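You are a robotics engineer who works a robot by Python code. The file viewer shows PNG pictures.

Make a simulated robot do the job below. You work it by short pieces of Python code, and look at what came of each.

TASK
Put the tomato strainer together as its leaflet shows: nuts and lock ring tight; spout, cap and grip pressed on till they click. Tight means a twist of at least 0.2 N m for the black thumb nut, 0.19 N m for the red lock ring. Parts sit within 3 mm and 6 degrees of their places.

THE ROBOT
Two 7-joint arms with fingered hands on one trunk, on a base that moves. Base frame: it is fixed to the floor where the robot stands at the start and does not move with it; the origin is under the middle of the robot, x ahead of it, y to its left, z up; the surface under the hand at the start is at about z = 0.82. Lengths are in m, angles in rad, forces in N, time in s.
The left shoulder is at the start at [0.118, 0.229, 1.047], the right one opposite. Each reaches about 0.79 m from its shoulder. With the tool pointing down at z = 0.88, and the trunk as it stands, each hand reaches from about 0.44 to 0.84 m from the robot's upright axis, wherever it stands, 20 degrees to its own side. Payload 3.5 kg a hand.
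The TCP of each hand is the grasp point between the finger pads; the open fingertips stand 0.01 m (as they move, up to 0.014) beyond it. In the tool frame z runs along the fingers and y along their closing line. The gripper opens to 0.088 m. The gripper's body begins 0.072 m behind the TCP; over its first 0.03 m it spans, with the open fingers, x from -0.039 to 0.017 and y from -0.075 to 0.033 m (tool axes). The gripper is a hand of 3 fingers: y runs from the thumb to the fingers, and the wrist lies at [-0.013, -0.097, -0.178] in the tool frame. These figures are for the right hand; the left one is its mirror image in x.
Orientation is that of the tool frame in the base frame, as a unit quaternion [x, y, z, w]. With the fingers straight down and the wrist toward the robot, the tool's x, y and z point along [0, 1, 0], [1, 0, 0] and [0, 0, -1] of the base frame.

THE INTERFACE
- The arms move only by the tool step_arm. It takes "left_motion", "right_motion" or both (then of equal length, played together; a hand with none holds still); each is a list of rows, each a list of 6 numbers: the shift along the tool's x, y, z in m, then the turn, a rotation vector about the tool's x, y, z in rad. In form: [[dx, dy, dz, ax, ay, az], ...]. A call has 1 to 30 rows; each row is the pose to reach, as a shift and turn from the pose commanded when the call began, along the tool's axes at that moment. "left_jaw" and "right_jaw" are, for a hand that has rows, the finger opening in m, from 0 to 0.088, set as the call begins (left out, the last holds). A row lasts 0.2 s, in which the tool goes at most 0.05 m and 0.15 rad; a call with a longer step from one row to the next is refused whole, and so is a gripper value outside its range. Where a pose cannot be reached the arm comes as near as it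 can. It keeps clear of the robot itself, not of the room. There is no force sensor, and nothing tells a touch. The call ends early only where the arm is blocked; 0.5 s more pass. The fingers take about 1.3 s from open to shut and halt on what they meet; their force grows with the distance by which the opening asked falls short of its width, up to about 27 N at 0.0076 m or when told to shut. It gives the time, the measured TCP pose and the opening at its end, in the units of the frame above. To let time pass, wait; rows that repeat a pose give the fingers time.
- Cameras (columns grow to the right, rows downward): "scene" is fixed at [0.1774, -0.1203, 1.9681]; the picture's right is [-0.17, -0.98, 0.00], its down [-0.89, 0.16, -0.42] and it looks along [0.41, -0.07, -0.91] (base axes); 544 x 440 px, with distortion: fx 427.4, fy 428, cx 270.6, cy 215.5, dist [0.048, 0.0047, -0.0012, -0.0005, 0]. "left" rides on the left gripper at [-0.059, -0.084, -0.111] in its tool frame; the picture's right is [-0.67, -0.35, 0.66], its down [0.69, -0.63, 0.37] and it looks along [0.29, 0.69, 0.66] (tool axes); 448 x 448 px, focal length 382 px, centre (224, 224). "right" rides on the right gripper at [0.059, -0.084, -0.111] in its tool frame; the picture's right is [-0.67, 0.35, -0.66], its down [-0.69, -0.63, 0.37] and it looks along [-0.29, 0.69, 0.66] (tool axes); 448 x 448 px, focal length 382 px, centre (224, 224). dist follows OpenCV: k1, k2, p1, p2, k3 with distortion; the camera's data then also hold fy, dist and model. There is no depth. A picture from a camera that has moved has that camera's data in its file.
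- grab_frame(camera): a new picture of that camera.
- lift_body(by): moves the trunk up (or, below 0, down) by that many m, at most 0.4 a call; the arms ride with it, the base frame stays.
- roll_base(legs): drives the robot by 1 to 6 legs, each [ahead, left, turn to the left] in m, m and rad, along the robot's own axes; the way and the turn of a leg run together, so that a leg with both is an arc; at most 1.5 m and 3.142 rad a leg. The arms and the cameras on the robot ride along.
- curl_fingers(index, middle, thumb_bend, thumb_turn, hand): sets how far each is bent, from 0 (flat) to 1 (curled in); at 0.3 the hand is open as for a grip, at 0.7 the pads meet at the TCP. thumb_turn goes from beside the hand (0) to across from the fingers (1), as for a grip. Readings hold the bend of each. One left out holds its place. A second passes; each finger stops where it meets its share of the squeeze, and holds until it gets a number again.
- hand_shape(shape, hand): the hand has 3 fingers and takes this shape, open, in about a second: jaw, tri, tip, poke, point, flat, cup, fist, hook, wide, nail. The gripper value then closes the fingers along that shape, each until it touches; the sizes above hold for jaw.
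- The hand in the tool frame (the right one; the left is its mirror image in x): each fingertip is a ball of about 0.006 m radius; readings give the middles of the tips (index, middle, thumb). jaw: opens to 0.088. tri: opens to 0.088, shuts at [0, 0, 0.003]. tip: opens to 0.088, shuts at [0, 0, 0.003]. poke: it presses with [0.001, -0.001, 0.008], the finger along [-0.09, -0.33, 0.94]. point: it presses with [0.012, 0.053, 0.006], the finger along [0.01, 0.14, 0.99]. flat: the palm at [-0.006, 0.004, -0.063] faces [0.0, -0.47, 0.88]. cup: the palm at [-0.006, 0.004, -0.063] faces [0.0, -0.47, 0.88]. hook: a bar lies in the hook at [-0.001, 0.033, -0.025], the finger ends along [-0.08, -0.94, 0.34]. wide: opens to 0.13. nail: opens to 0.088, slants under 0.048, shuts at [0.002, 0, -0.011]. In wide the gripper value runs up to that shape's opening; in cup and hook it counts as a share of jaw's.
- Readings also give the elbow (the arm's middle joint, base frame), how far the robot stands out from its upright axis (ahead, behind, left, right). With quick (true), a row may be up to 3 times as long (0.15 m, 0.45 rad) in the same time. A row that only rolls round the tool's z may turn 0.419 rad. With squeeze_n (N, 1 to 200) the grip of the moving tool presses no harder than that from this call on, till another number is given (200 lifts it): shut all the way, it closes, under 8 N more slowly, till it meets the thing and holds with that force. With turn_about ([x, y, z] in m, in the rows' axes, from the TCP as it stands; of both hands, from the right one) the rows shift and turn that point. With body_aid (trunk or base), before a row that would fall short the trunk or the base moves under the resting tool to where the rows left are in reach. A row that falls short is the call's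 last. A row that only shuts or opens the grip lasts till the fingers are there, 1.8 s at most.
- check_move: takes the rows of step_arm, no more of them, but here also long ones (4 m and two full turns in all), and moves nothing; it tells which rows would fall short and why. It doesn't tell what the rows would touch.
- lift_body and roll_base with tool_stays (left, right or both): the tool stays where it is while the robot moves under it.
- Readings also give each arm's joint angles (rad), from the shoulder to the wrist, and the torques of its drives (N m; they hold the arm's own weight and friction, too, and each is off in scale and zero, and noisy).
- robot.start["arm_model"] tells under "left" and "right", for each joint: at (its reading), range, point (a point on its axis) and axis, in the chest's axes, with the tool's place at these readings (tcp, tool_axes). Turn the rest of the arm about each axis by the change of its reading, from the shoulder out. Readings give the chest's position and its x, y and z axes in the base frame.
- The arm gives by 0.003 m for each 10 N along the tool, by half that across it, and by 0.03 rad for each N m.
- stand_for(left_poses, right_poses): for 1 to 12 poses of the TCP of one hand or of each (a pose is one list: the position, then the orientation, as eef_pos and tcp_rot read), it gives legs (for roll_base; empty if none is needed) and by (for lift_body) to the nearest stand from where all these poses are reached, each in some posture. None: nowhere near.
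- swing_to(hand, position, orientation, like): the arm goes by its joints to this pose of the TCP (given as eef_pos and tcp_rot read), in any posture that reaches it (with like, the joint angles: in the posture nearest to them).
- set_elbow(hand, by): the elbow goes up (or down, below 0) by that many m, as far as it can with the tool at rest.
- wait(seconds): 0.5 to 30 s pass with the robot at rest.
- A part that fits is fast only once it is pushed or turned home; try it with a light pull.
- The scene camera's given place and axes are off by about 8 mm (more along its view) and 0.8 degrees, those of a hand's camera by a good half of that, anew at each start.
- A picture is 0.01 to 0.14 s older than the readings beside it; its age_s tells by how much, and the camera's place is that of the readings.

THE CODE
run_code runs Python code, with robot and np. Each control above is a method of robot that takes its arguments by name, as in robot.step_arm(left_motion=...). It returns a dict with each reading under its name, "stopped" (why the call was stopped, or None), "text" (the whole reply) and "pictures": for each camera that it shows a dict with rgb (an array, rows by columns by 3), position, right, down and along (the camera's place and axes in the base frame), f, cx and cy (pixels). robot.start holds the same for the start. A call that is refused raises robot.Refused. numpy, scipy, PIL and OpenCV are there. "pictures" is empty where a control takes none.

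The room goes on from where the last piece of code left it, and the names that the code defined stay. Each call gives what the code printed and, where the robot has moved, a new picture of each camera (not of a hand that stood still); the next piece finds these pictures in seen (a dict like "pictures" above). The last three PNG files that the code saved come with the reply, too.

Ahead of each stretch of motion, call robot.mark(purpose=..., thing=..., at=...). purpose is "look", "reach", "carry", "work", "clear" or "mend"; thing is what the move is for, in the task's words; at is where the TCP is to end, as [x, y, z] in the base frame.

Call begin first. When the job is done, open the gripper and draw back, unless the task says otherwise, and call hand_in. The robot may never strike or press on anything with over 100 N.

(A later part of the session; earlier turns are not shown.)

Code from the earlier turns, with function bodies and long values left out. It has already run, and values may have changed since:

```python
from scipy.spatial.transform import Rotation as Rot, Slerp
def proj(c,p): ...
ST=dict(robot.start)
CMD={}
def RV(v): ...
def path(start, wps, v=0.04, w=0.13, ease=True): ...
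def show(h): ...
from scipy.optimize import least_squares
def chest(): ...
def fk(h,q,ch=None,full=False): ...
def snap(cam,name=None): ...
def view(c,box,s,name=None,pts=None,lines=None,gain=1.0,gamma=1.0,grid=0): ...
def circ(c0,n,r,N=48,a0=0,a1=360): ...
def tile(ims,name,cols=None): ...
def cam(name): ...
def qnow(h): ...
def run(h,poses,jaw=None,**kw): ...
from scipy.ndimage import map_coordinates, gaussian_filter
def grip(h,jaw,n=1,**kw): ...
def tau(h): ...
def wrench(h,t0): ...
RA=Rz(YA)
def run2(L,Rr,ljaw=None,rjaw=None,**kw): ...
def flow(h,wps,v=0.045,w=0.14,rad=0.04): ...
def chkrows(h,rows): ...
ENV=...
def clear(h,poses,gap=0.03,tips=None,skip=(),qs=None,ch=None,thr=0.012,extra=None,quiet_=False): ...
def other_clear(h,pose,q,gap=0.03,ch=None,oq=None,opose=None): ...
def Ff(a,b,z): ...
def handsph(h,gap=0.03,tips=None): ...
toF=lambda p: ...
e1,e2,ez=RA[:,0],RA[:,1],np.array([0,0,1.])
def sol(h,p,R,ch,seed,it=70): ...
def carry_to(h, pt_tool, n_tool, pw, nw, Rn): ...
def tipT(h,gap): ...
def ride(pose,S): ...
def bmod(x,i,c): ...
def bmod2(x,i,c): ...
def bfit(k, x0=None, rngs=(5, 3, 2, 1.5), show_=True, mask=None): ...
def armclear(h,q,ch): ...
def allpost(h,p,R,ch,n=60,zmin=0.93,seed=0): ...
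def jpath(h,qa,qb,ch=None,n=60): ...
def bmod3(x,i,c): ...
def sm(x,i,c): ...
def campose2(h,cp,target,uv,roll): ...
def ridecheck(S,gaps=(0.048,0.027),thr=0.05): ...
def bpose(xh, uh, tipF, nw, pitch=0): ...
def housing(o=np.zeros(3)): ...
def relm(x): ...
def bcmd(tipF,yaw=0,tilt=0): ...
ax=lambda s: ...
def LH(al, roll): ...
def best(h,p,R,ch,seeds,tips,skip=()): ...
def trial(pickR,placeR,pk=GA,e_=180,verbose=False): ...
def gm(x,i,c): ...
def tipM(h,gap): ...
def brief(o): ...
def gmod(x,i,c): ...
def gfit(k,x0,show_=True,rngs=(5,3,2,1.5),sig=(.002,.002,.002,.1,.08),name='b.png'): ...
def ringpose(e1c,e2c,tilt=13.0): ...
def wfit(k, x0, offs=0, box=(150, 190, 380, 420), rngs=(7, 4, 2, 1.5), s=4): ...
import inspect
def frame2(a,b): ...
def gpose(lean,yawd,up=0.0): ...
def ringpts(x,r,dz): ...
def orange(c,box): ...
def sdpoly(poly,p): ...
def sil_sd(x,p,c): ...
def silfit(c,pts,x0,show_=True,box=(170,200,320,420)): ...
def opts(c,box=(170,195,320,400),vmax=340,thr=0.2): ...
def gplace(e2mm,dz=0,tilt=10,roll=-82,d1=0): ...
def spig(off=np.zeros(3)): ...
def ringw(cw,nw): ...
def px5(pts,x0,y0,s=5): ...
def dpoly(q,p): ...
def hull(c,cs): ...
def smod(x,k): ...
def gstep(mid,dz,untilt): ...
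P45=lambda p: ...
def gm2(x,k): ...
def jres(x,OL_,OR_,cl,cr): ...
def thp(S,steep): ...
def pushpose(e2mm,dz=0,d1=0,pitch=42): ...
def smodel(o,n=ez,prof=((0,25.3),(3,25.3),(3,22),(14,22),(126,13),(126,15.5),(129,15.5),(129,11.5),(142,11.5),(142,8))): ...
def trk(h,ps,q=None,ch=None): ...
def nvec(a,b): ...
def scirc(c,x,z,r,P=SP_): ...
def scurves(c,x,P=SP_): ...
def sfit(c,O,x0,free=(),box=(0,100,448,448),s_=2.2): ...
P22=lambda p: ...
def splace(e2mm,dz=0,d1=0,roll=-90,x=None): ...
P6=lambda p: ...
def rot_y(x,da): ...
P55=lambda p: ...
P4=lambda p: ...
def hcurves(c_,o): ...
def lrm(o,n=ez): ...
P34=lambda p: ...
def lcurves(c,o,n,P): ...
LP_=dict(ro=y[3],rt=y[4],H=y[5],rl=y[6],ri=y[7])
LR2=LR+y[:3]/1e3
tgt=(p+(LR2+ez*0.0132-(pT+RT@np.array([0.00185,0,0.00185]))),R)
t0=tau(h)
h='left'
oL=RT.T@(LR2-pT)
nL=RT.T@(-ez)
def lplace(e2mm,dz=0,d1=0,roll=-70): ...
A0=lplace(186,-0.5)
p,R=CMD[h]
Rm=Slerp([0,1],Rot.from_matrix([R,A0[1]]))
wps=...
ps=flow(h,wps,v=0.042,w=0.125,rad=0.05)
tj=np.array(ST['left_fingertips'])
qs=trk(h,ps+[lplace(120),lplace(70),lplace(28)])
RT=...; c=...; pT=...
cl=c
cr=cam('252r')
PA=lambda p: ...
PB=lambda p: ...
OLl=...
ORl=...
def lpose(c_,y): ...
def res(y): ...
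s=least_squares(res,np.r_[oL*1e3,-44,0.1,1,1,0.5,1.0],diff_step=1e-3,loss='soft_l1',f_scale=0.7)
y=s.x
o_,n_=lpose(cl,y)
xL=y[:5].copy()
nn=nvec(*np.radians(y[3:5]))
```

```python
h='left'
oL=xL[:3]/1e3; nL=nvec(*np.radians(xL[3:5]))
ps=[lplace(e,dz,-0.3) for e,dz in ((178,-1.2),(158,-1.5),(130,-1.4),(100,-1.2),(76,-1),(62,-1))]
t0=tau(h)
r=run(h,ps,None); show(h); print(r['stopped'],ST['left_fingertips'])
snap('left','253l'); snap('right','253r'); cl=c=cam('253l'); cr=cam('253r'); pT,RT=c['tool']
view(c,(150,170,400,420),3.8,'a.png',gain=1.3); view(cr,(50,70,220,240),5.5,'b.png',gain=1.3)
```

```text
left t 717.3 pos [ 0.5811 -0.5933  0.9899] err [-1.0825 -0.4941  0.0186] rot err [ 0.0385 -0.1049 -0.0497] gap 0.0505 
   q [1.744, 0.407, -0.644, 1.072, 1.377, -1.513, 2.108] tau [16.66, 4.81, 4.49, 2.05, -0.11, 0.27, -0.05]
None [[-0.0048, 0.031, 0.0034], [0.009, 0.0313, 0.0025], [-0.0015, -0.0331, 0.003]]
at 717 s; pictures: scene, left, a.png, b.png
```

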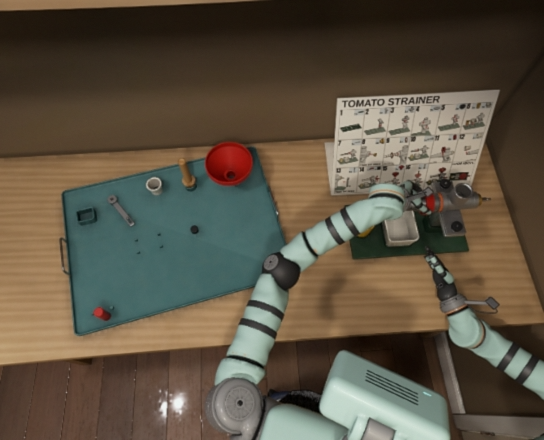

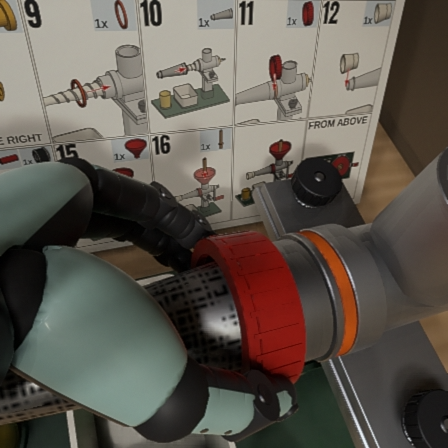

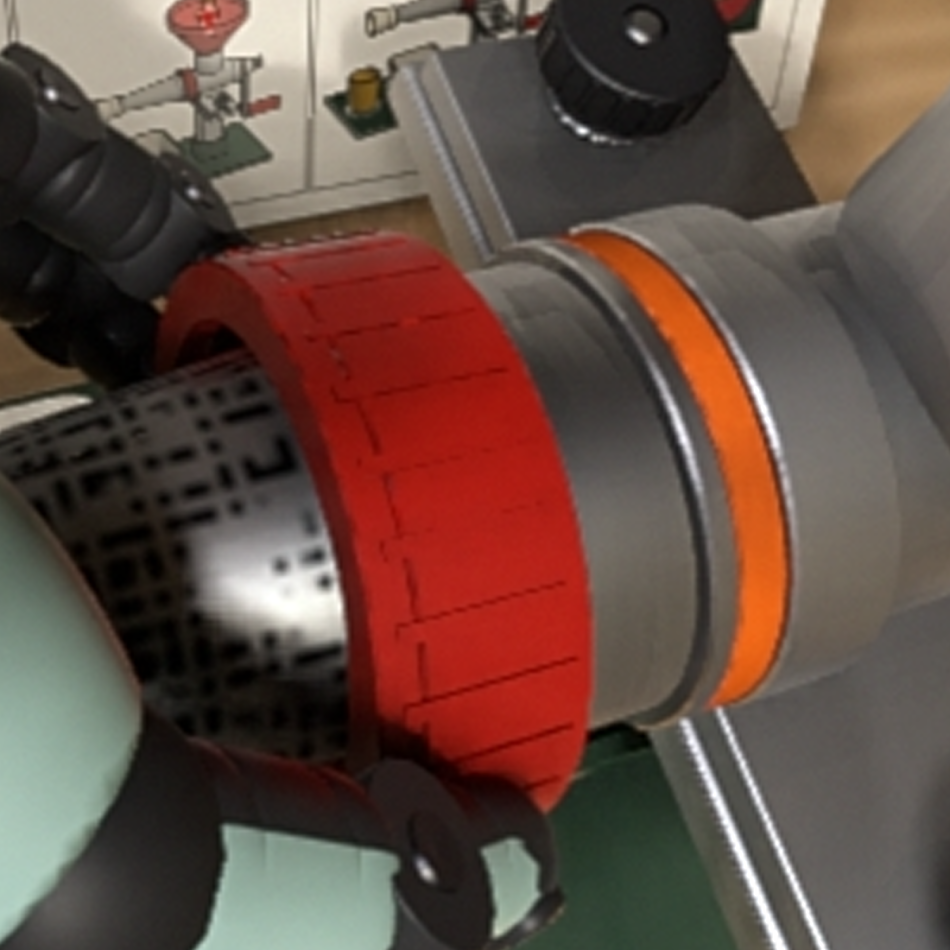

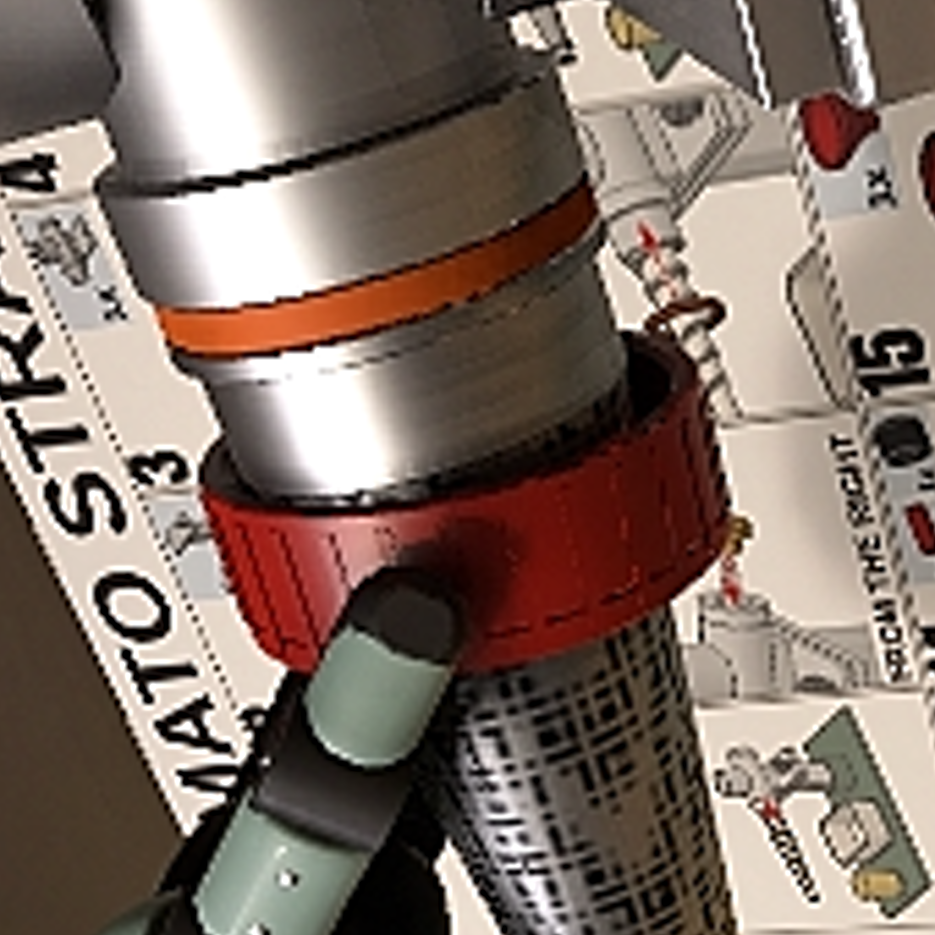

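```python
PA=lambda p:px5(p,150,170,3.8); PB=lambda p:px5(p,50,70,5.5)
OLl=dict(out=PA([(158,345),(165,300),(195,262),(270,244),(385,231),(435,250),(490,315),(545,420),(580,545),(594,660),(585,750),(555,805)]),lip=PA([(185,345),(212,320),(250,350),(295,430),(328,530),(346,640),(350,740)]))
ORl=dict(out=PB([(222,437),(200,468),(204,520),(228,590),(265,652),(300,671),(470,672),(580,650),(670,605),(722,548),(730,500),(700,385),(680,345),(635,328)]),fo=PB([(215,500),(280,514),(380,512),(480,492),(580,458),(660,418)]))
OLh=dict(go=PA([(570,237),(735,705)]),gf=PA([(610,230),(690,290),(745,380),(782,500),(788,610),(765,680)]),cs=PA([(650,212),(700,205),(790,680),(850,655)]),cr=PA([(770,245),(845,340),(890,460),(900,560)]))
ORh=dict(cs=PB([(97,185),(135,285),(558,75),(585,170)]),go=PB([(157,315),(168,343),(220,357),(320,346),(430,312),(540,262),(595,220)]),gf=PB([(200,312),(290,300),(400,272),(500,236),(570,195)]))
def hc2(c_,o):
    K=hcurves(c_,o); C=lambda e,r:circ(Ff(0,e,33)+RA@o/1e3,e2,r/1e3,N=96)
    K['gf']=proj(c_,C(37.4,25.4)); K['cr']=proj(c_,C(25.7,25.5)); return K
def res(y):
    o_,n_=lpose(cl,y); K=lcurves(cl,o_,n_,LP_); o=[dpoly(K[k_],p_) for k_,p_ in OLl.items()]
    o2=o_+RA@(y[8:11]-y[5:8])/1e3; K=lcurves(cr,o2,n_,LP_); K['fo']=proj(cr,circ(o2,n_,(LP_['ro']-0.4)/1e3,N=96)); o+=[dpoly(K[k_],p_) for k_,p_ in ORl.items()]
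    K=hc2(cl,y[5:8]); o+=[dpoly(K[k],p_) for k,p_ in OLh.items()]
    K=hc2(cr,y[8:11]); o+=[dpoly(K[k],p_) for k,p_ in ORh.items()]
    return np.r_[np.concatenate(o),(y[8]-0.6)/1.5*0.5]
s=least_squares(res,np.r_[xL,-1,0.3,-0.3,0.6,1.2,0.6],diff_step=1e-3,loss='soft_l1',f_scale=0.7); y=s.x; print(y.round(2),np.std(s.fun).round(2),(np.sqrt(np.diag(np.linalg.inv(s.jac.T@s.jac)))*0.5).round(2))
o_,n_=lpose(cl,y); relL=toF(o_)-y[5:8]-[0,0,33]; print('ring vs housing',relL,RA.T@n_); xL=y[:5].copy(); print(s.fun.round(1))
view(cl,(150,170,400,420),3.8,'a.png',lines=list(lcurves(cl,o_,n_,LP_).values())+list(hc2(cl,y[5:8]).values())[3:],gain=1.3); view(cr,(50,70,220,240),5.5,'b.png',gain=1.3,lines=list(lcurves(cr,o_+RA@(y[8:11]-y[5:8])/1e3,n_,LP_).values())+list(hc2(cr,y[8:11]).values())[3:])
```

```text
[ -8.    -0.12  12.3  -37.79  -0.62  -1.31   0.94  -0.35  -0.22   1.27  -0.67] 0.6 [0.14 0.23 0.26 0.26 0.21 0.1  0.22 0.3  0.73 0.2  0.14]
ring vs housing [ 0.7962 60.2377 -1.7582] [-0.0136 -0.9977 -0.0659]
[ 0.  -0.6 -0.3 -0.3  1.1  0.5  0.7 -0.   0.1 -0.5 -0.7  0.1  0.  -0.8  0.  -0.2 -0.3  0.4  0.1 -0.4  0.4 -0.5 -0.6  0.3  0.1 -0.3 -1.5 -1.1  0.2 -0.3  0.7
 -0.4 -1.3 -0.2 -0.3  0.1 -0.1 -0.4 -0.1  1.7 -0.1  0.   0.1  0.1 -0.3 -0.1  0.2  0.3 -0.3  1.3  1.2 -0.5  0.   0.4  1.3 -0.2  0.2  0.1  0.3  0.9  0.1 -1.1
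 -1.6 -0.9 -0.1  0.4  0.4  0.3  0.2 -0.1  0.1 -0.3]
at 717 s; pictures: a.png, b.png
```

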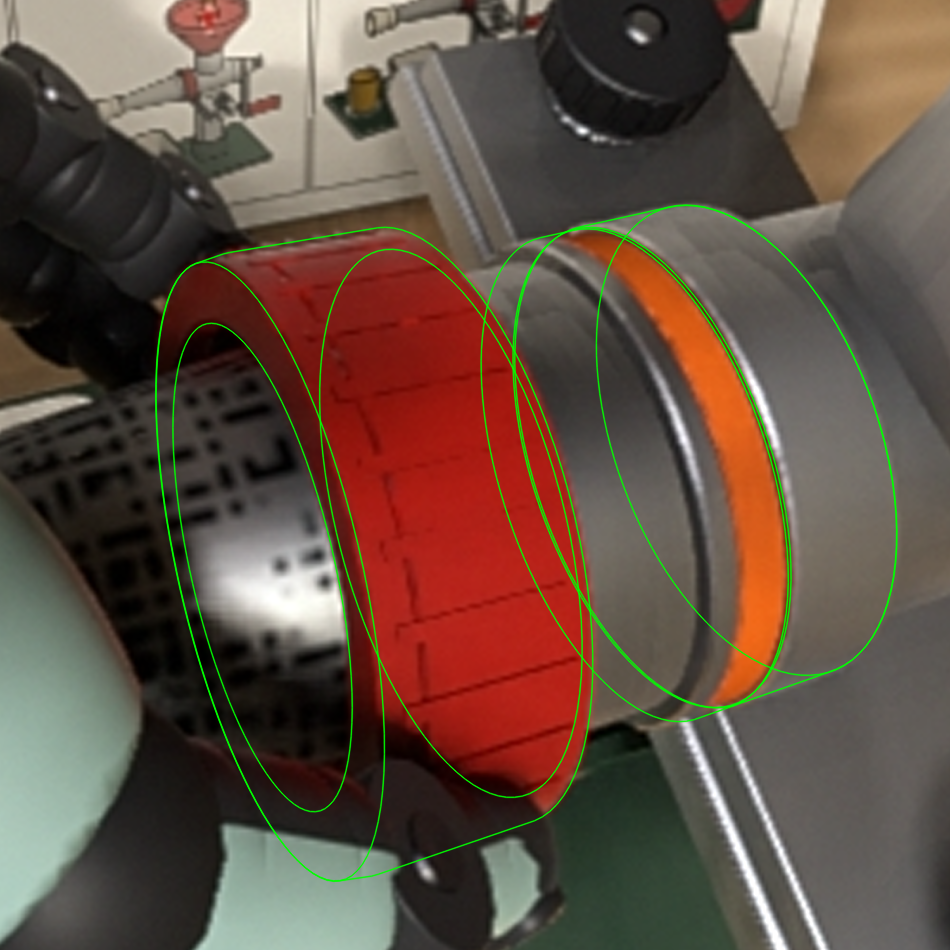

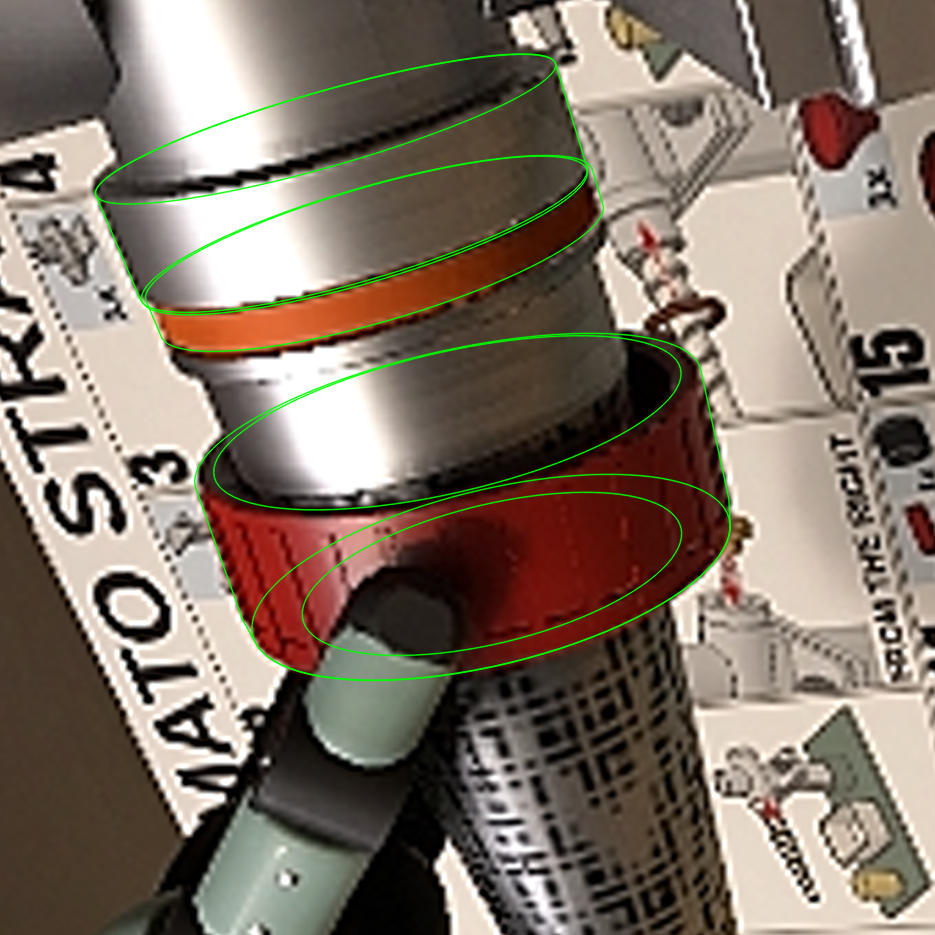

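```python
h='left'; tj=np.array(ST['left_fingertips'])
oL=xL[:3]/1e3; p,R=CMD[h]; AX0=p+R@oL-RA@relL/1e3   # commanded-frame point of the axis at e2=0
def lpl2(e,al,dz=0,d1=0,roll=-70):
    x=rot_y(xL,al-xL[3]); return carry_to(h,x[:3]/1e3,nvec(*np.radians(x[3:5])),AX0+RA@np.array([d1,e,dz])/1e3,-e2,LH(al,roll))
for al in (-34,-36,-38,-40):
    print(al,end=' '); clear(h,[lpl2(30,al)],tips=tj,thr=0.012,skip=('collar','barrel','auger'))
sp_=handsph('left',0.06) if False else None
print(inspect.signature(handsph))
```

```text
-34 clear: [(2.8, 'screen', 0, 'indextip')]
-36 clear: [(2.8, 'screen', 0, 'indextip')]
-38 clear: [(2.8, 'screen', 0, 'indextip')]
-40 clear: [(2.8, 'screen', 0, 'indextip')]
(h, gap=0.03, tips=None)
at 717 s; pictures: none, as the robot has not moved
```

```python
HSp=handsph('left',0.06,tj); print(len(HSp),HSp[0])
for al in (-32,-36,-40):
    pp,RR=lpl2(30,al); o=[]
    for it in HSp:
        nm=[x for x in it if isinstance(x,str)][0]; ce=[x for x in it if isinstance(x,(np.ndarray,list,tuple))][0]; rr=[x for x in it if isinstance(x,float)][0]
        f=toF(pp+RR@np.array(ce))-[0,0,33]; rs_=np.interp(f[1],[44,58,155,156,171],[23,23,12,16,12])
        if 'tip' not in nm and 44<f[1]<185: o.append((round(np.hypot(f[0],f[2])-rs_-rr*1e3,1),nm,round(f[1])))
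    print(al,sorted(o)[:5])
print([(np.round(np.array(it[0])*1e3),it[1]) for it in HSp if 'palm' in it])
```

```text
3 ['index', 'index', 'index', 'index', 'index', 'indextip', 'indextip', 'indextip', 'indextip', 'indextip', 'middle', 'middle', 'middle', 'middle', 'middle', 'middletip', 'middletip', 'middletip', 'middletip', 'middletip', 'thumb', 'thumb', 'thumb', 'thumb', 'thumb', 'thumbtip', 'thumbtip', 'thumbtip', 'thumbtip', 'thumbtip', 'thumbtip', 'palm', 'palm', 'palm', 'palm', 'palm', 'palm', 'palm', 'palm', 'palm', 'palm', 'palm', 'palm', 'flange', 'flange', 'flange', 'flange', 'flange', 'flange', 'flange', 'flange', 'flange', 'flange', 'flange', 'flange', 'wrist', 'wrist', 'wrist', 'cam', 'stalk', 'stalk', 'stalk', 'stalk']
Traceback (most recent call last):
  File "code467", line 5, in <module>
    nm=[x for x in it if isinstance(x,str)][0]; ce=[x for x in it if isinstance(x,(np.ndarray,list,tuple))][0]; rr=[x for x in it if isinstance(x,float)][0]
                                                   ~~~~~~~~~~~~~~~~~~~~~~~~~~~~~~~~~~~~~~~~~~~~~~~~~~~~~~~~^^^
IndexError: list index out of range
at 717 s; pictures: none, as the robot has not moved
```

```python
NM,CE,RR_=HSp; CE=np.array(CE); RR_=np.array(RR_)
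for al in (-32,-36,-40):
    pp,RR=lpl2(30,al); o=[]
    for nm,ce,rr in zip(NM,CE,RR_):
        f=toF(pp+RR@ce)-[0,0,33]; rs_=np.interp(f[1],[44,58,155,156,171],[23,23,12,16,12])
        if 'tip' not in nm and 44<f[1]<185: o.append((round(float(np.hypot(f[0],f[2])-rs_-rr*1e3),1),nm,round(f[1])))
    print(al,sorted(o)[:5])
print([((ce*1e3).round().tolist(),round(rr*1e3)) for nm,ce,rr in zip(NM,CE,RR_) if nm=='palm'])
```

```text
-32 [(4.2, 'palm', 121), (4.4, 'palm', 129), (6.3, 'palm', 115), (9.9, 'palm', 136), (10.1, 'thumb', 101)]
-36 [(9.0, 'palm', 119), (9.9, 'palm', 127), (10.2, 'palm', 112), (12.9, 'thumb', 93), (13.3, 'thumb', 98)]
-40 [(13.7, 'palm', 116), (14.1, 'palm', 110), (14.8, 'index', 65), (15.2, 'palm', 124), (15.4, 'thumb', 90)]
[([-7.0, 18.0, -74.0], 13), ([-5.0, 6.0, -81.0], 14), ([-4.0, -5.0, -88.0], 14), ([-2.0, -17.0, -94.0], 15), ([-1.0, -28.0, -101.0], 15), ([1.0, -40.0, -108.0], 16), ([11.0, 18.0, -74.0], 13), ([13.0, 6.0, -81.0], 14), ([16.0, -5.0, -88.0], 14), ([18.0, -17.0, -94.0], 15), ([19.0, -28.0, -101.0], 15), ([21.0, -40.0, -108.0], 16)]
at 717 s; pictures: none, as the robot has not moved
```

```python
h='left'
ps=[lpl2(56,-37.2,-0.3),lpl2(50,-36.8,-0.1),lpl2(45,-36.5),lpl2(41,-36.2),lpl2(37.5,-36),lpl2(34.5,-35.8)]
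robot.mark(purpose='work',thing='red lock ring',at=list(lpl2(28,-36)[0]))
t0=tau(h)
r=run(h,ps,None); show(h); print(r['stopped'],ST['left_fingertips'],wrench(h,t0))
snap('left','254l'); snap('right','254r'); cl=c=cam('254l'); cr=cam('254r'); pT,RT=c['tool']
view(c,(130,170,380,420),3.8,'a.png',gain=1.3,lines=list(lcurves(cl,*lpose(cl,xL),LP_).values())); view(cr,(50,70,220,240),5.5,'b.png',gain=1.3)
```

```text
left t 718.8 pos [ 0.5783 -0.6203  0.9917] err [-0.1008 -2.168   1.0613] rot err [ 0.1194 -0.232   0.325 ] gap 0.048 
   q [1.74, 0.356, -0.642, 1.035, 1.276, -1.379, 2.124] tau [18.24, 4.38, 4.86, 3.07, -0.06, 0.84, 0.03]
None [[-0.0046, 0.0286, 0.0029], [0.0097, 0.0294, 0.0027], [0.0004, -0.0314, 0.0034]] [ 1.0802  1.4773 -1.7066  0.1795  0.1641 -0.1537]
at 719 s; pictures: scene, left, a.png, b.png
```

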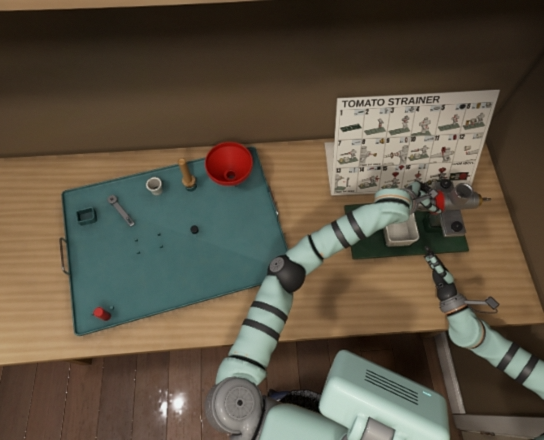

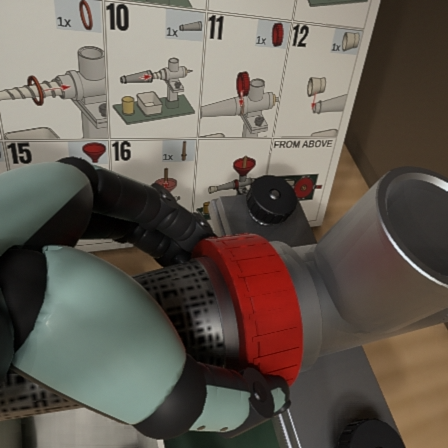

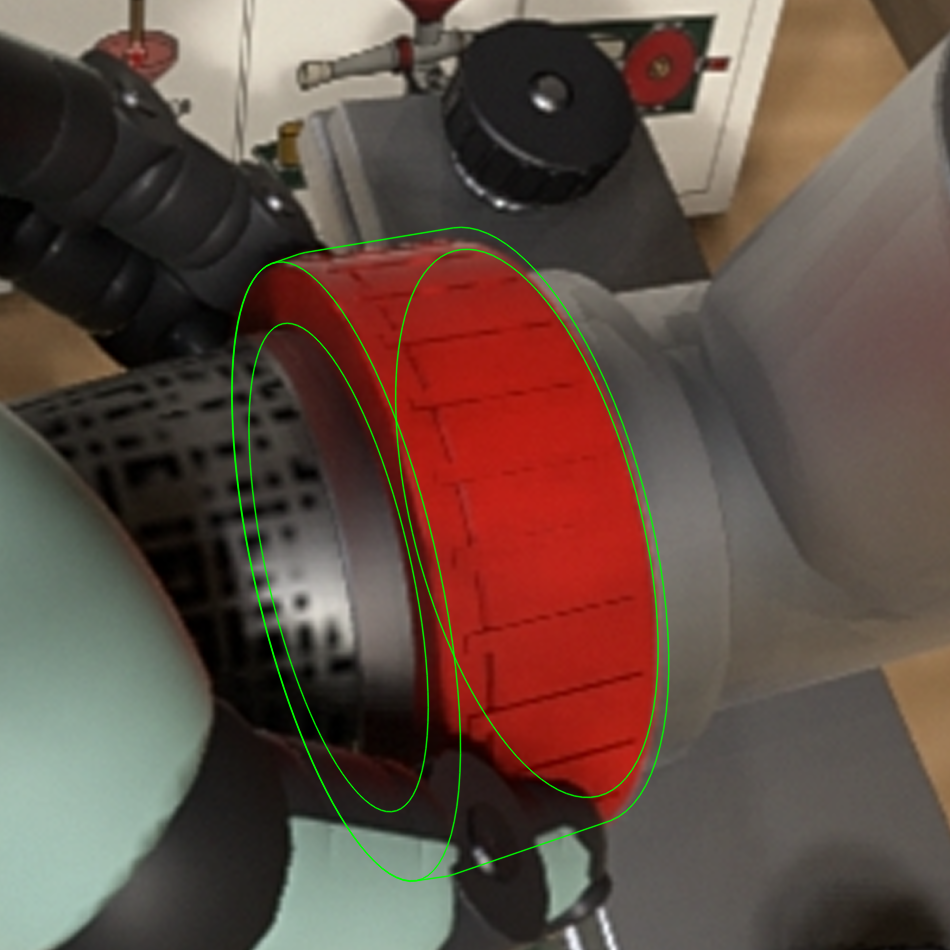

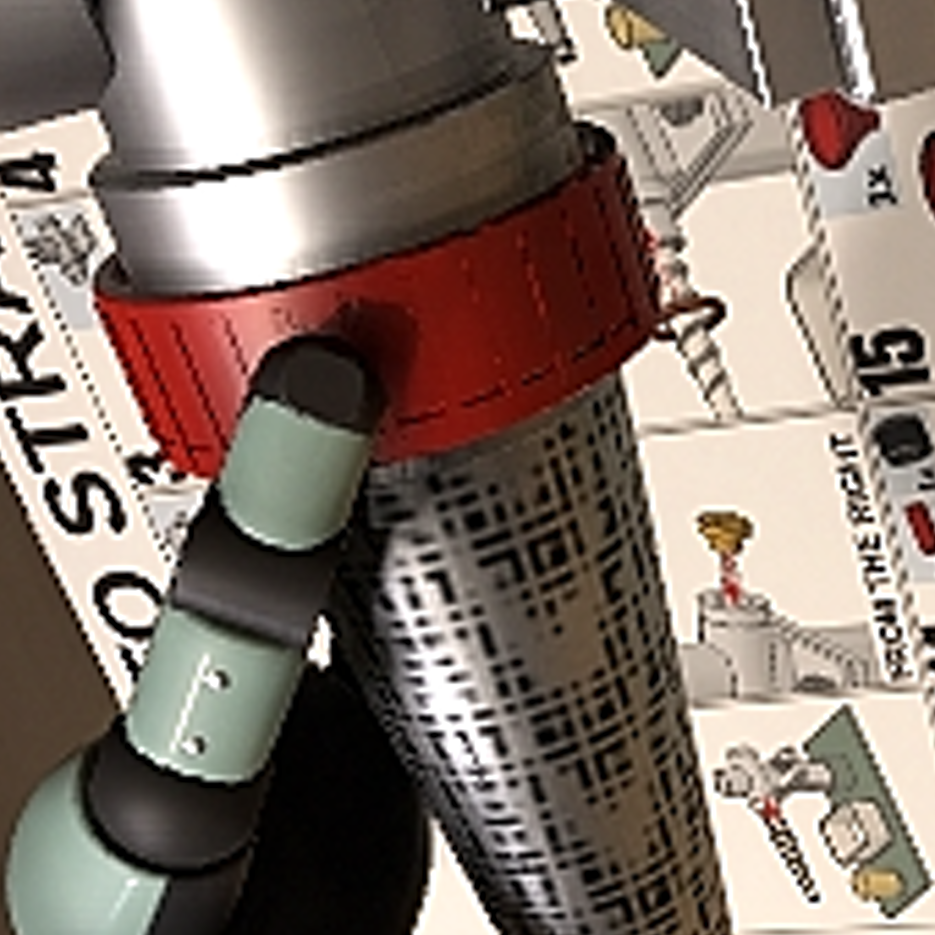

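```python
h='left'
ps=[lpl2(33.2,-35.8),lpl2(32,-35.8)]
r=run(h,ps,None); show(h); print(r['stopped'],ST['left_fingertips'],wrench(h,t0))
snap('left','255l'); snap('right','255r'); cl=c=cam('255l'); cr=cam('255r'); pT,RT=c['tool']
def prof_r(k,zs=(-14,-7,0,7)):
    # positions along the axis of the collar's rear edge and of the ring's front and rear edge in the right picture
    c_=cam(k); c0=cam('253r'); es=np.arange(15,70,0.1); out=[]
    for r_,nm in ((25.5,'collar'),(29.9,'ring')):
        acc=0
        for z in (8,12,16,-10,-14,-18):
            pts=np.array([Ff(-np.sqrt(r_**2-z*z)-0.2,e+1.27,33+z-0.67) for e in es]); q=proj(c0,pts)
            acc=acc+np.array([map_coordinates(c_['rgb'][...,i].astype(float),[q[:,1],q[:,0]],order=1) for i in range(3)])/6
        if nm=='collar':
            g=acc.mean(0); m=(es>20)&(es<28.5); out.append(es[m][np.argmin(g[m])])
        else:
            red=(acc[0]-acc[1])/(acc[0]+acc[1]+10); i=np.where(red>0.35)[0]; out+= [es[i[0]],es[i[-1]]] if len(i) else [np.nan,np.nan]
    return np.round(out,2)
for k in ('253r','254r','255r'): print(k,prof_r(k))
view(cr,(50,70,220,240),5.5,'b.png',gain=1.3)
```

```text
left t 720.0 pos [ 0.5787 -0.6211  0.9924] err [ 0.5714 -0.4829  1.7613] rot err [ 0.0504 -0.3053  0.3753] gap 0.0479 
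   q [1.745, 0.349, -0.642, 1.021, 1.272, -1.375, 2.121] tau [19.04, 3.27, 5.02, 2.69, -0.01, 1.07, 0.02]
None [[-0.0046, 0.0286, 0.0029], [0.0091, 0.0286, 0.0031], [0.0004, -0.0314, 0.0034]] [-1.053   6.4682 -2.636  -0.3009 -0.0799  0.0442]
253r [24.6 36.1 69.9]
254r [23.8 34.5 44.8]
255r [22.  32.8 43. ]
at 720 s; pictures: scene, b.png
```

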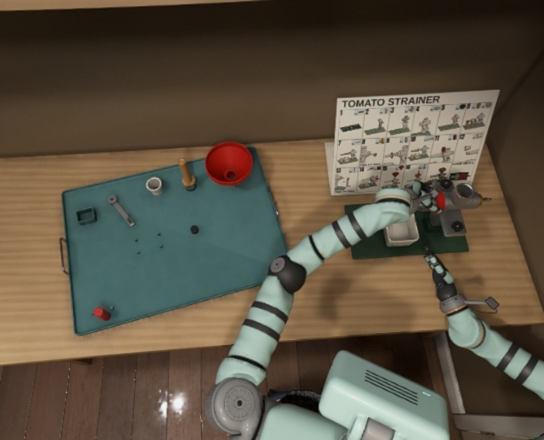

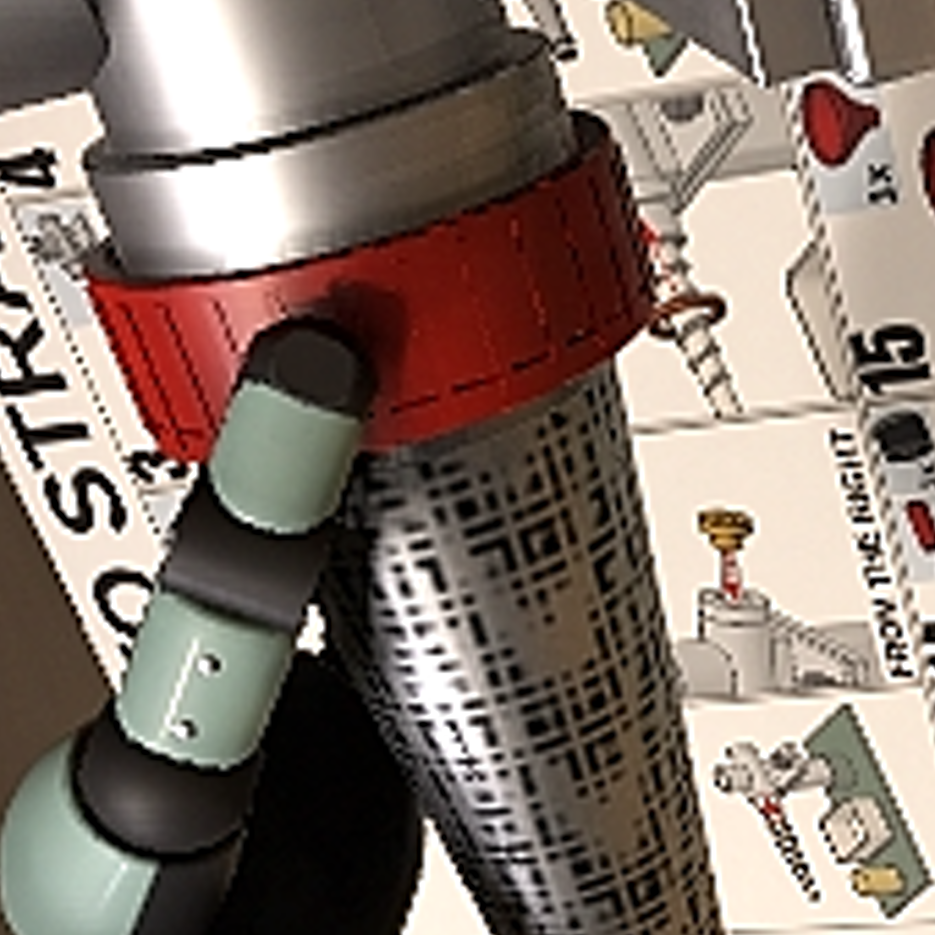

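```python
h='left'; tj=np.array(ST['left_fingertips'])
def strokep(start,ang,adv,axp,step=8.0):
    n=int(np.ceil(abs(ang)/step)); out=[]
    for i in range(1,n+1):
        u=i/n; u=u if n<4 else (u if 0.0 else np.interp(i,[0,1,n-1,n],[0,0.6/(n-0.8),1-0.6/(n-0.8),1]))
        Q=RV(-e2*np.radians(ang*u)); out.append((axp+Q@(start[0]-axp)-e2*adv*u/1e3,Q@start[1]))
    return out
ps=strokep(CMD[h],105,0,AX0); print(len(ps),(RA.T@ps[-1][1]).round(2),(RA.T@LH(-36,-175)).round(2))
qs=trk(h,ps); 
for i in (8,10,11,12,13):
    if i<len(ps): print(i,end=' '); clear(h,[ps[i]],tips=tj,qs=qs[i:i+1],thr=0.03,skip=('collar','barrel','auger','screen'))
print([other_clear(h,pp,qq,gap=0.05) for pp,qq in zip(ps[::2],qs[::2])])
pr,Rr=CMD['right']
for d in ((-60,-40,0),(-90,-40,0),(-80,-70,20),(-70,-60,60)):
    op=(pr+RA@np.array(d)/1e3,Rr); oq,err=sol('right',*op,chest(),qnow('right'))
    print(d,oq.round(2),np.round(err,4),min([other_clear(h,pp,qq,gap=0.05,oq=oq,opose=op) for pp,qq in zip(ps[::2],qs[::2])]),fk('right',oq,full=True)[2][3].round(3)); clear('right',[op],tips=tipT('right',0.024),qs=[oq],thr=0.05)
```

```text
14 [[ 0.81  0.09  0.58]
 [ 0.58 -0.01 -0.81]
 [-0.06  1.   -0.06]] [[ 0.81  0.09  0.59]
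 [ 0.59 -0.   -0.81]
 [-0.07  1.   -0.05]]
trk n 14 maxerr 0.0 min margin 0.42 max dq 0.32 end [ 1.33  0.26 -0.77  1.16 -1.45 -0.65  2.58]
8 clear: [(16.0, 'neck', 0, 'thumbtip'), (16.2, 'plate', 0, 'thumbtip'), (18.0, 'inlet', 0, 'indextip'), (20.1, 'stip', 0, 'palm'), (20.1, 'table', 0, 'upper'), (27.0, 'post', 0, 'thumbtip'), (27.8, 'rimnear', 0, 'upper')]
10 clear: [(-1.4, 'table', 0, 'upper'), (14.5, 'neck', 0, 'thumbtip'), (14.9, 'plate', 0, 'thumbtip'), (16.0, 'inlet', 0, 'indextip'), (20.2, 'stip', 0, 'palm'), (23.5, 'rimnear', 0, 'upper'), (24.0, 'post', 0, 'thumbtip')]
11 clear: [(-9.4, 'table', 0, 'upper'), (14.5, 'neck', 0, 'thumbtip'), (14.7, 'plate', 0, 'thumbtip'), (15.3, 'inlet', 0, 'indextip'), (20.3, 'stip', 0, 'palm'), (23.3, 'post', 0, 'thumbtip'), (25.4, 'rimnear', 0, 'upper')]
12 clear: [(-10.0, 'table', 0, 'upper'), (14.5, 'neck', 0, 'thumbtip'), (14.6, 'plate', 0, 'thumbtip'), (15.0, 'inlet', 0, 'indextip'), (20.3, 'stip', 0, 'palm'), (22.5, 'tub', 0, 'wrist'), (22.9, 'post', 0, 'thumbtip'), (24.5, 'rimnear', 0, 'fore'), (28.8, 'rimright', 0, 'fore')]
13 clear: [(-4.9, 'table', 0, 'upper'), (14.5, 'neck', 0, 'thumbtip'), (14.6, 'plate', 0, 'thumbtip'), (14.8, 'tub', 0, 'wrist'), (15.0, 'inlet', 0, 'indextip'), (20.3, 'stip', 0, 'palm'), (22.4, 'rimnear', 0, 'fore'), (22.8, 'post', 0, 'thumbtip'), (23.2, 'base', 0, 'fore'), (25.6, 'rimright', 0, 'fore'), (26.8, 'cup', 0, 'wrist'), (29.7, 'tray', 0, 'fore')]
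[(np.float64(0.082), 'thumbtip', 'indextip'), (np.float64(0.072), 'thumb', 'indextip'), (np.float64(0.057), 'flange', 'middletip'), (np.float64(0.031), 'cam', 'thumbtip'), (np.float64(-0.002), 'cam', 'thumbtip'), (np.float64(0.012), 'cam', 'thumbtip'), (np.float64(0.009), 'cam', 'middle')]
(-60, -40, 0) [ 1.16  1.58 -1.18  2.25 -1.04 -0.61 -0.83] 0.0 (np.float64(0.036), 'cam', 'middletip') [-0.055 -0.756  1.03 ]
clear: all > 50 mm ((np.float64(53.6), 'rightwall', 0, 'fore'))
(-90, -40, 0) [ 1.1   1.67 -1.17  2.34 -1.08 -0.67 -0.77] 0.0001 (np.float64(0.054), 'cam', 'middletip') [-0.079 -0.752  1.044]
clear: all > 50 mm ((np.float64(66.5), 'rightwall', 0, 'fore'))
(-80, -70, 20) [ 1.11  1.72 -1.12  2.26 -1.23 -0.59 -0.57] 0.0 (np.float64(0.072), 'cam', 'middletip') [-0.088 -0.749  1.058]
clear: all > 50 mm ((np.float64(65.5), 'rightwall', 0, 'fore'))
(-70, -60, 60) [ 1.24  1.74 -1.11  2.28 -1.07 -0.5  -0.68] 0.0 (np.float64(0.06), 'cam', 'middletip') [-0.084 -0.747  1.071]
clear: all > 50 mm ((np.float64(67.4), 'rightwall', 0, 'fore'))
at 720 s; pictures: none, as the robot has not moved
```

```python
h='left'
ps=strokep(CMD[h],70,0,AX0)
pr,Rr=CMD['right']; VR2=(pr+RA@np.array([-80,-50,0])/1e3,Rr)
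n=len(ps); u=np.linspace(0,1,n+1)[1:]; u=u*u*(3-2*u)
psr=[(pr+(VR2[0]-pr)*x,Rr) for x in u]
print(ST['left_elbow'])
t0=tau(h)
r=run2(ps,psr); show('left'); print(r['stopped'],ST['left_fingertips'],ST['left_elbow'],ST['right_elbow'])
snap('left','256l'); snap('right','256r'); cl=c=cam('256l'); cr=cam('256r')
view(c,(130,170,380,420),3.8,'a.png',gain=1.3); view(cr,(90,120,220,250),7,'b.png',gain=1.3)
```

```text
[0.4534, -0.207, 1.0048]
left t 722.2 pos [ 0.5763 -0.6201  0.9917] err [-0.4708  0.3684  1.0967] rot err [0.0725 0.0806 0.3151] gap 0.0465 
   q [1.534, 0.429, -0.974, 1.403, -0.131, -0.986, 2.272] tau [16.01, 2.43, 5.29, 1.89, -0.46, 0.23, 0.03]
right t 722.2 pos [ 0.3639 -0.6066  0.9821] err [-0.9321  0.2935  2.4   ] rot err [ 0.2241 -0.0895 -0.3353] gap 0.0242 
   q [1.166, 1.649, -1.222, 2.297, -1.094, -0.656, -0.744] tau [5.34, 9.09, 4.27, 0.52, -0.33, -0.55, -0.06]
left t 722.2 pos [ 0.5763 -0.6201  0.9917] err [-0.4708  0.3684  1.0967] rot err [0.0725 0.0806 0.3151] gap 0.0465 
   q [1.534, 0.429, -0.974, 1.403, -0.131, -0.986, 2.272] tau [16.01, 2.43, 5.29, 1.89, -0.46, 0.23, 0.03]
None [[-0.0046, 0.0286, 0.0029], [0.0099, 0.0268, 0.0035], [-0.0008, -0.0317, 0.0025]] [0.4603, -0.1677, 0.94] [-0.0693, -0.7524, 1.0447]
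at 722 s; pictures: scene, right, left, a.png, b.png
```

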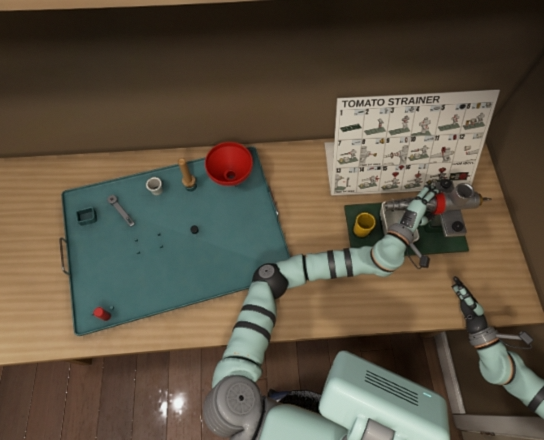

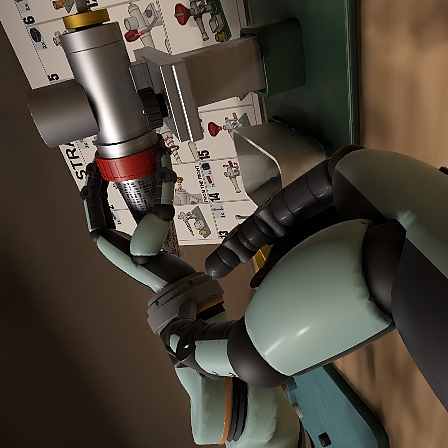

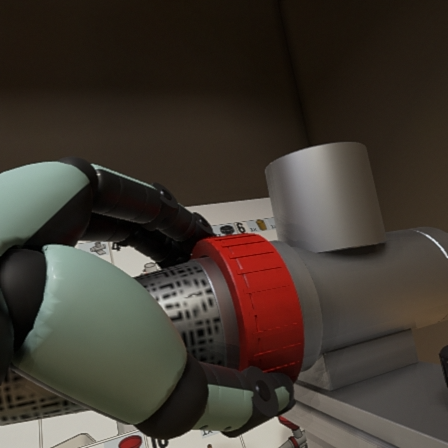

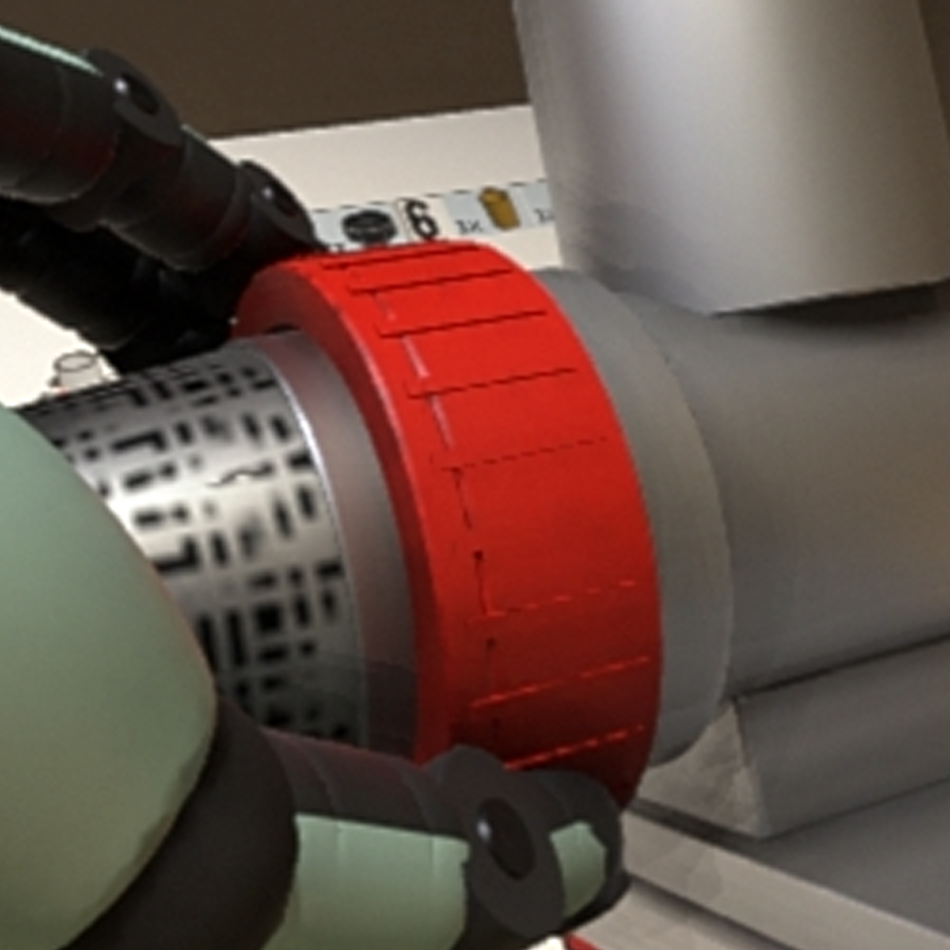

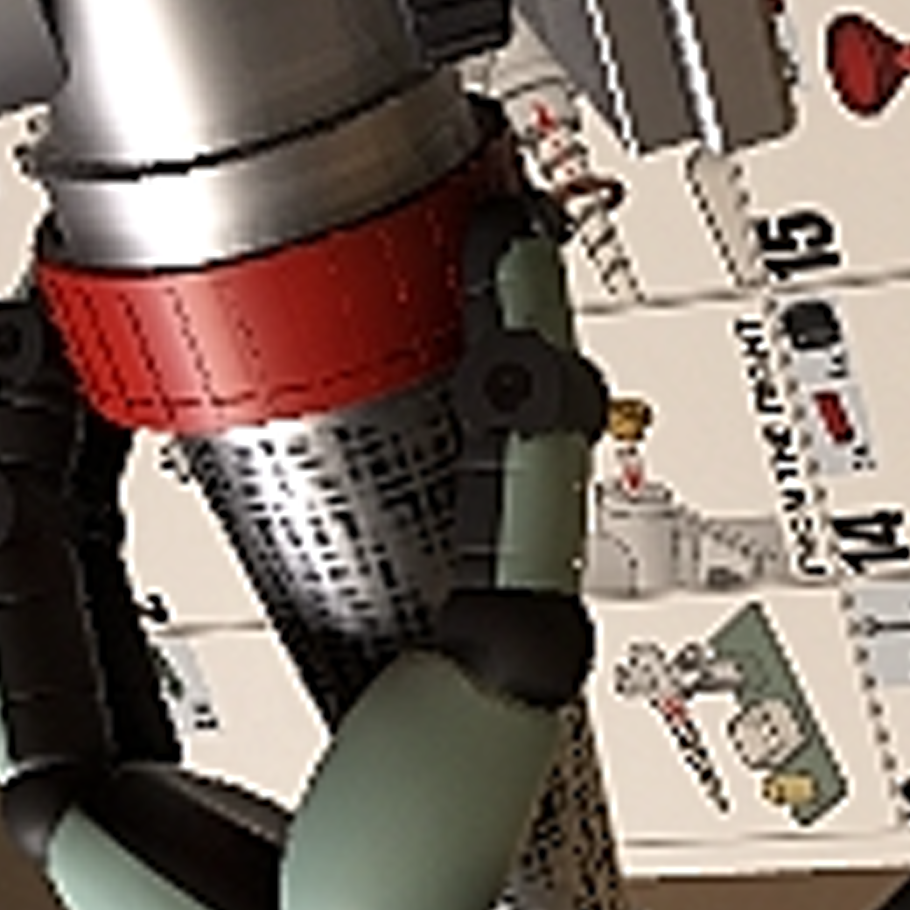

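```python
def axprof(k,off=np.zeros(3),angs=(-25,-15,-5,5,15),plot=False):
    c_=cam(k); cp=toF(c_['position'])-[0,0,33]-off; a0=np.arctan2(cp[2],cp[0]); out={}
    es=np.arange(10,80,0.05)
    def pr(r_):
        acc=0
        for a in np.radians(angs)+a0:
            q=proj(c_,Ff(0,0,33)+(np.c_[np.full_like(es,r_*np.cos(a)),es,np.full_like(es,r_*np.sin(a))]+off)@RA.T/1e3)
            acc=acc+np.array([map_coordinates(c_['rgb'][...,i].astype(float),[q[:,1],q[:,0]],order=1) for i in range(3)])/len(angs)
        return acc
    A=pr(29.6); red=A[0]-A[1]; thr=(np.percentile(red,85)+5)/2; i=np.where(red>thr)[0]; out['front']=es[i[0]]
    B=pr(23.2); red=B[0]-B[1]; i=np.where(red>25)[0]; out['lip']=es[i[-1]]
    g=gaussian_filter(B.mean(0),3); m=(es>out['lip']+2)&(es<64); d=np.gradient(g)
    C=pr(25.5); g2=gaussian_filter(C.mean(0),4); m2=(es>18)&(es<min(28.5,out['front']-1)); d2=np.gradient(g2); out['crear']=es[m2][np.argmax(np.abs(d2[m2]))]
    out['gap']=out['front']-out['crear']
    return {k:round(float(v),2) for k,v in out.items()}
for k in ('254l','255l','256l'): print(k,axprof(k,np.array([-0.5,0.5,0.3])))
tile([view(cam(k),(200,250,340,330),6,None,gain=1.6) for k in ('255l','256l')],'a.png',cols=1)
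```

```text
254l {'front': 34.8, 'lip': 54.05, 'crear': 24.55, 'gap': 10.25}
255l {'front': 33.95, 'lip': 53.45, 'crear': 23.65, 'gap': 10.3}
256l {'front': 34.4, 'lip': 54.05, 'crear': 24.4, 'gap': 10.0}
at 722 s; pictures: a.png
```

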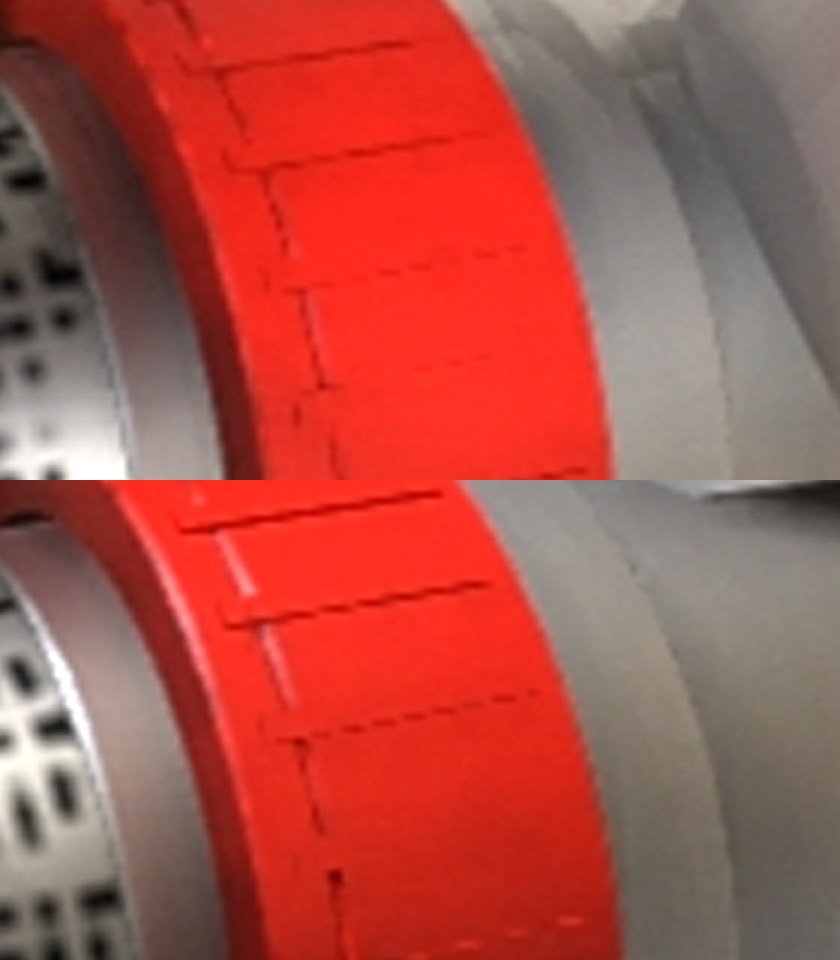

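```python
h='left'
def rgp(roll,front,al=-52,dr=0.0):
    R=LH(al,roll); a=np.radians(-al); lat=np.array([np.cos(a),0,np.sin(a)])
    return (AX0+e2*(front+10.2)/1e3-R@(lat*(0.0028+dr)),R)
def rseq(r0,r1,f0,f1,a0=-52,a1=-52,step=8.0):
    n=int(np.ceil(max(abs(r1-r0),1)/step+0.8)); u=np.interp(np.arange(1,n+1),[0,1,n-1,n],[0,0.6/(n-0.8),1-0.6/(n-0.8),1])
    return [rgp(r0+(r1-r0)*x,f0+(f1-f0)*x,a0+(a1-a0)*x) for x in u]
print(toF(CMD[h][0]),toF(rgp(-140,32,-36)[0]))
to=np.array([[-0.005,0.043,0.003],[0.009,0.043,0.003],[0,-0.044,0.002]])
back=rseq(-140,-68,33,34.5,-36,-52); fw=rseq(-68,-168,34.5,33.4)
qs=trk(h,back+fw); print([round(fk(h,q,full=True)[2][3][2],3) for q in qs])
clear(h,back,tips=to,qs=qs[:len(back)],thr=0.02,skip=('collar','barrel','auger','screen')); clear(h,fw,tips=tj,qs=qs[len(back):],thr=0.03,skip=('collar','barrel','auger','screen'))
print(min([other_clear(h,pp,qq,gap=0.05) for pp,qq in zip(fw,qs[len(back):])]))
print(chkrows(h,back+fw))
```

```text
[-0.9836 48.2111 33.6033] [-2.4202 43.751  34.4454]
trk n 24 maxerr 0.0 min margin 0.45 max dq 0.21 end [ 1.45  0.24 -0.96  1.21 -0.74 -1.11  2.23]
[np.float64(0.929), np.float64(0.929), np.float64(0.932), np.float64(0.939), np.float64(0.949), np.float64(0.963), np.float64(0.981), np.float64(1.004), np.float64(1.033), np.float64(1.06), np.float64(1.04), np.float64(1.018), np.float64(1.002), np.float64(0.988), np.float64(0.976), np.float64(0.965), np.float64(0.954), np.float64(0.944), np.float64(0.934), np.float64(0.925), np.float64(0.917), np.float64(0.91), np.float64(0.904), np.float64(0.9)]
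clear: [(11.9, 'plate', 0, 'thumbtip'), (19.6, 'inlet', 0, 'indextip')]
clear: [(11.9, 'inlet', 13, 'indextip'), (11.9, 'neck', 13, 'thumbtip'), (12.0, 'plate', 13, 'thumbtip'), (20.6, 'post', 13, 'thumbtip'), (22.6, 'table', 13, 'upper')]
(np.float64(0.019), 'cam', 'middletip')
left 24 rows: every row is in reach
True
at 722 s; pictures: scene
```

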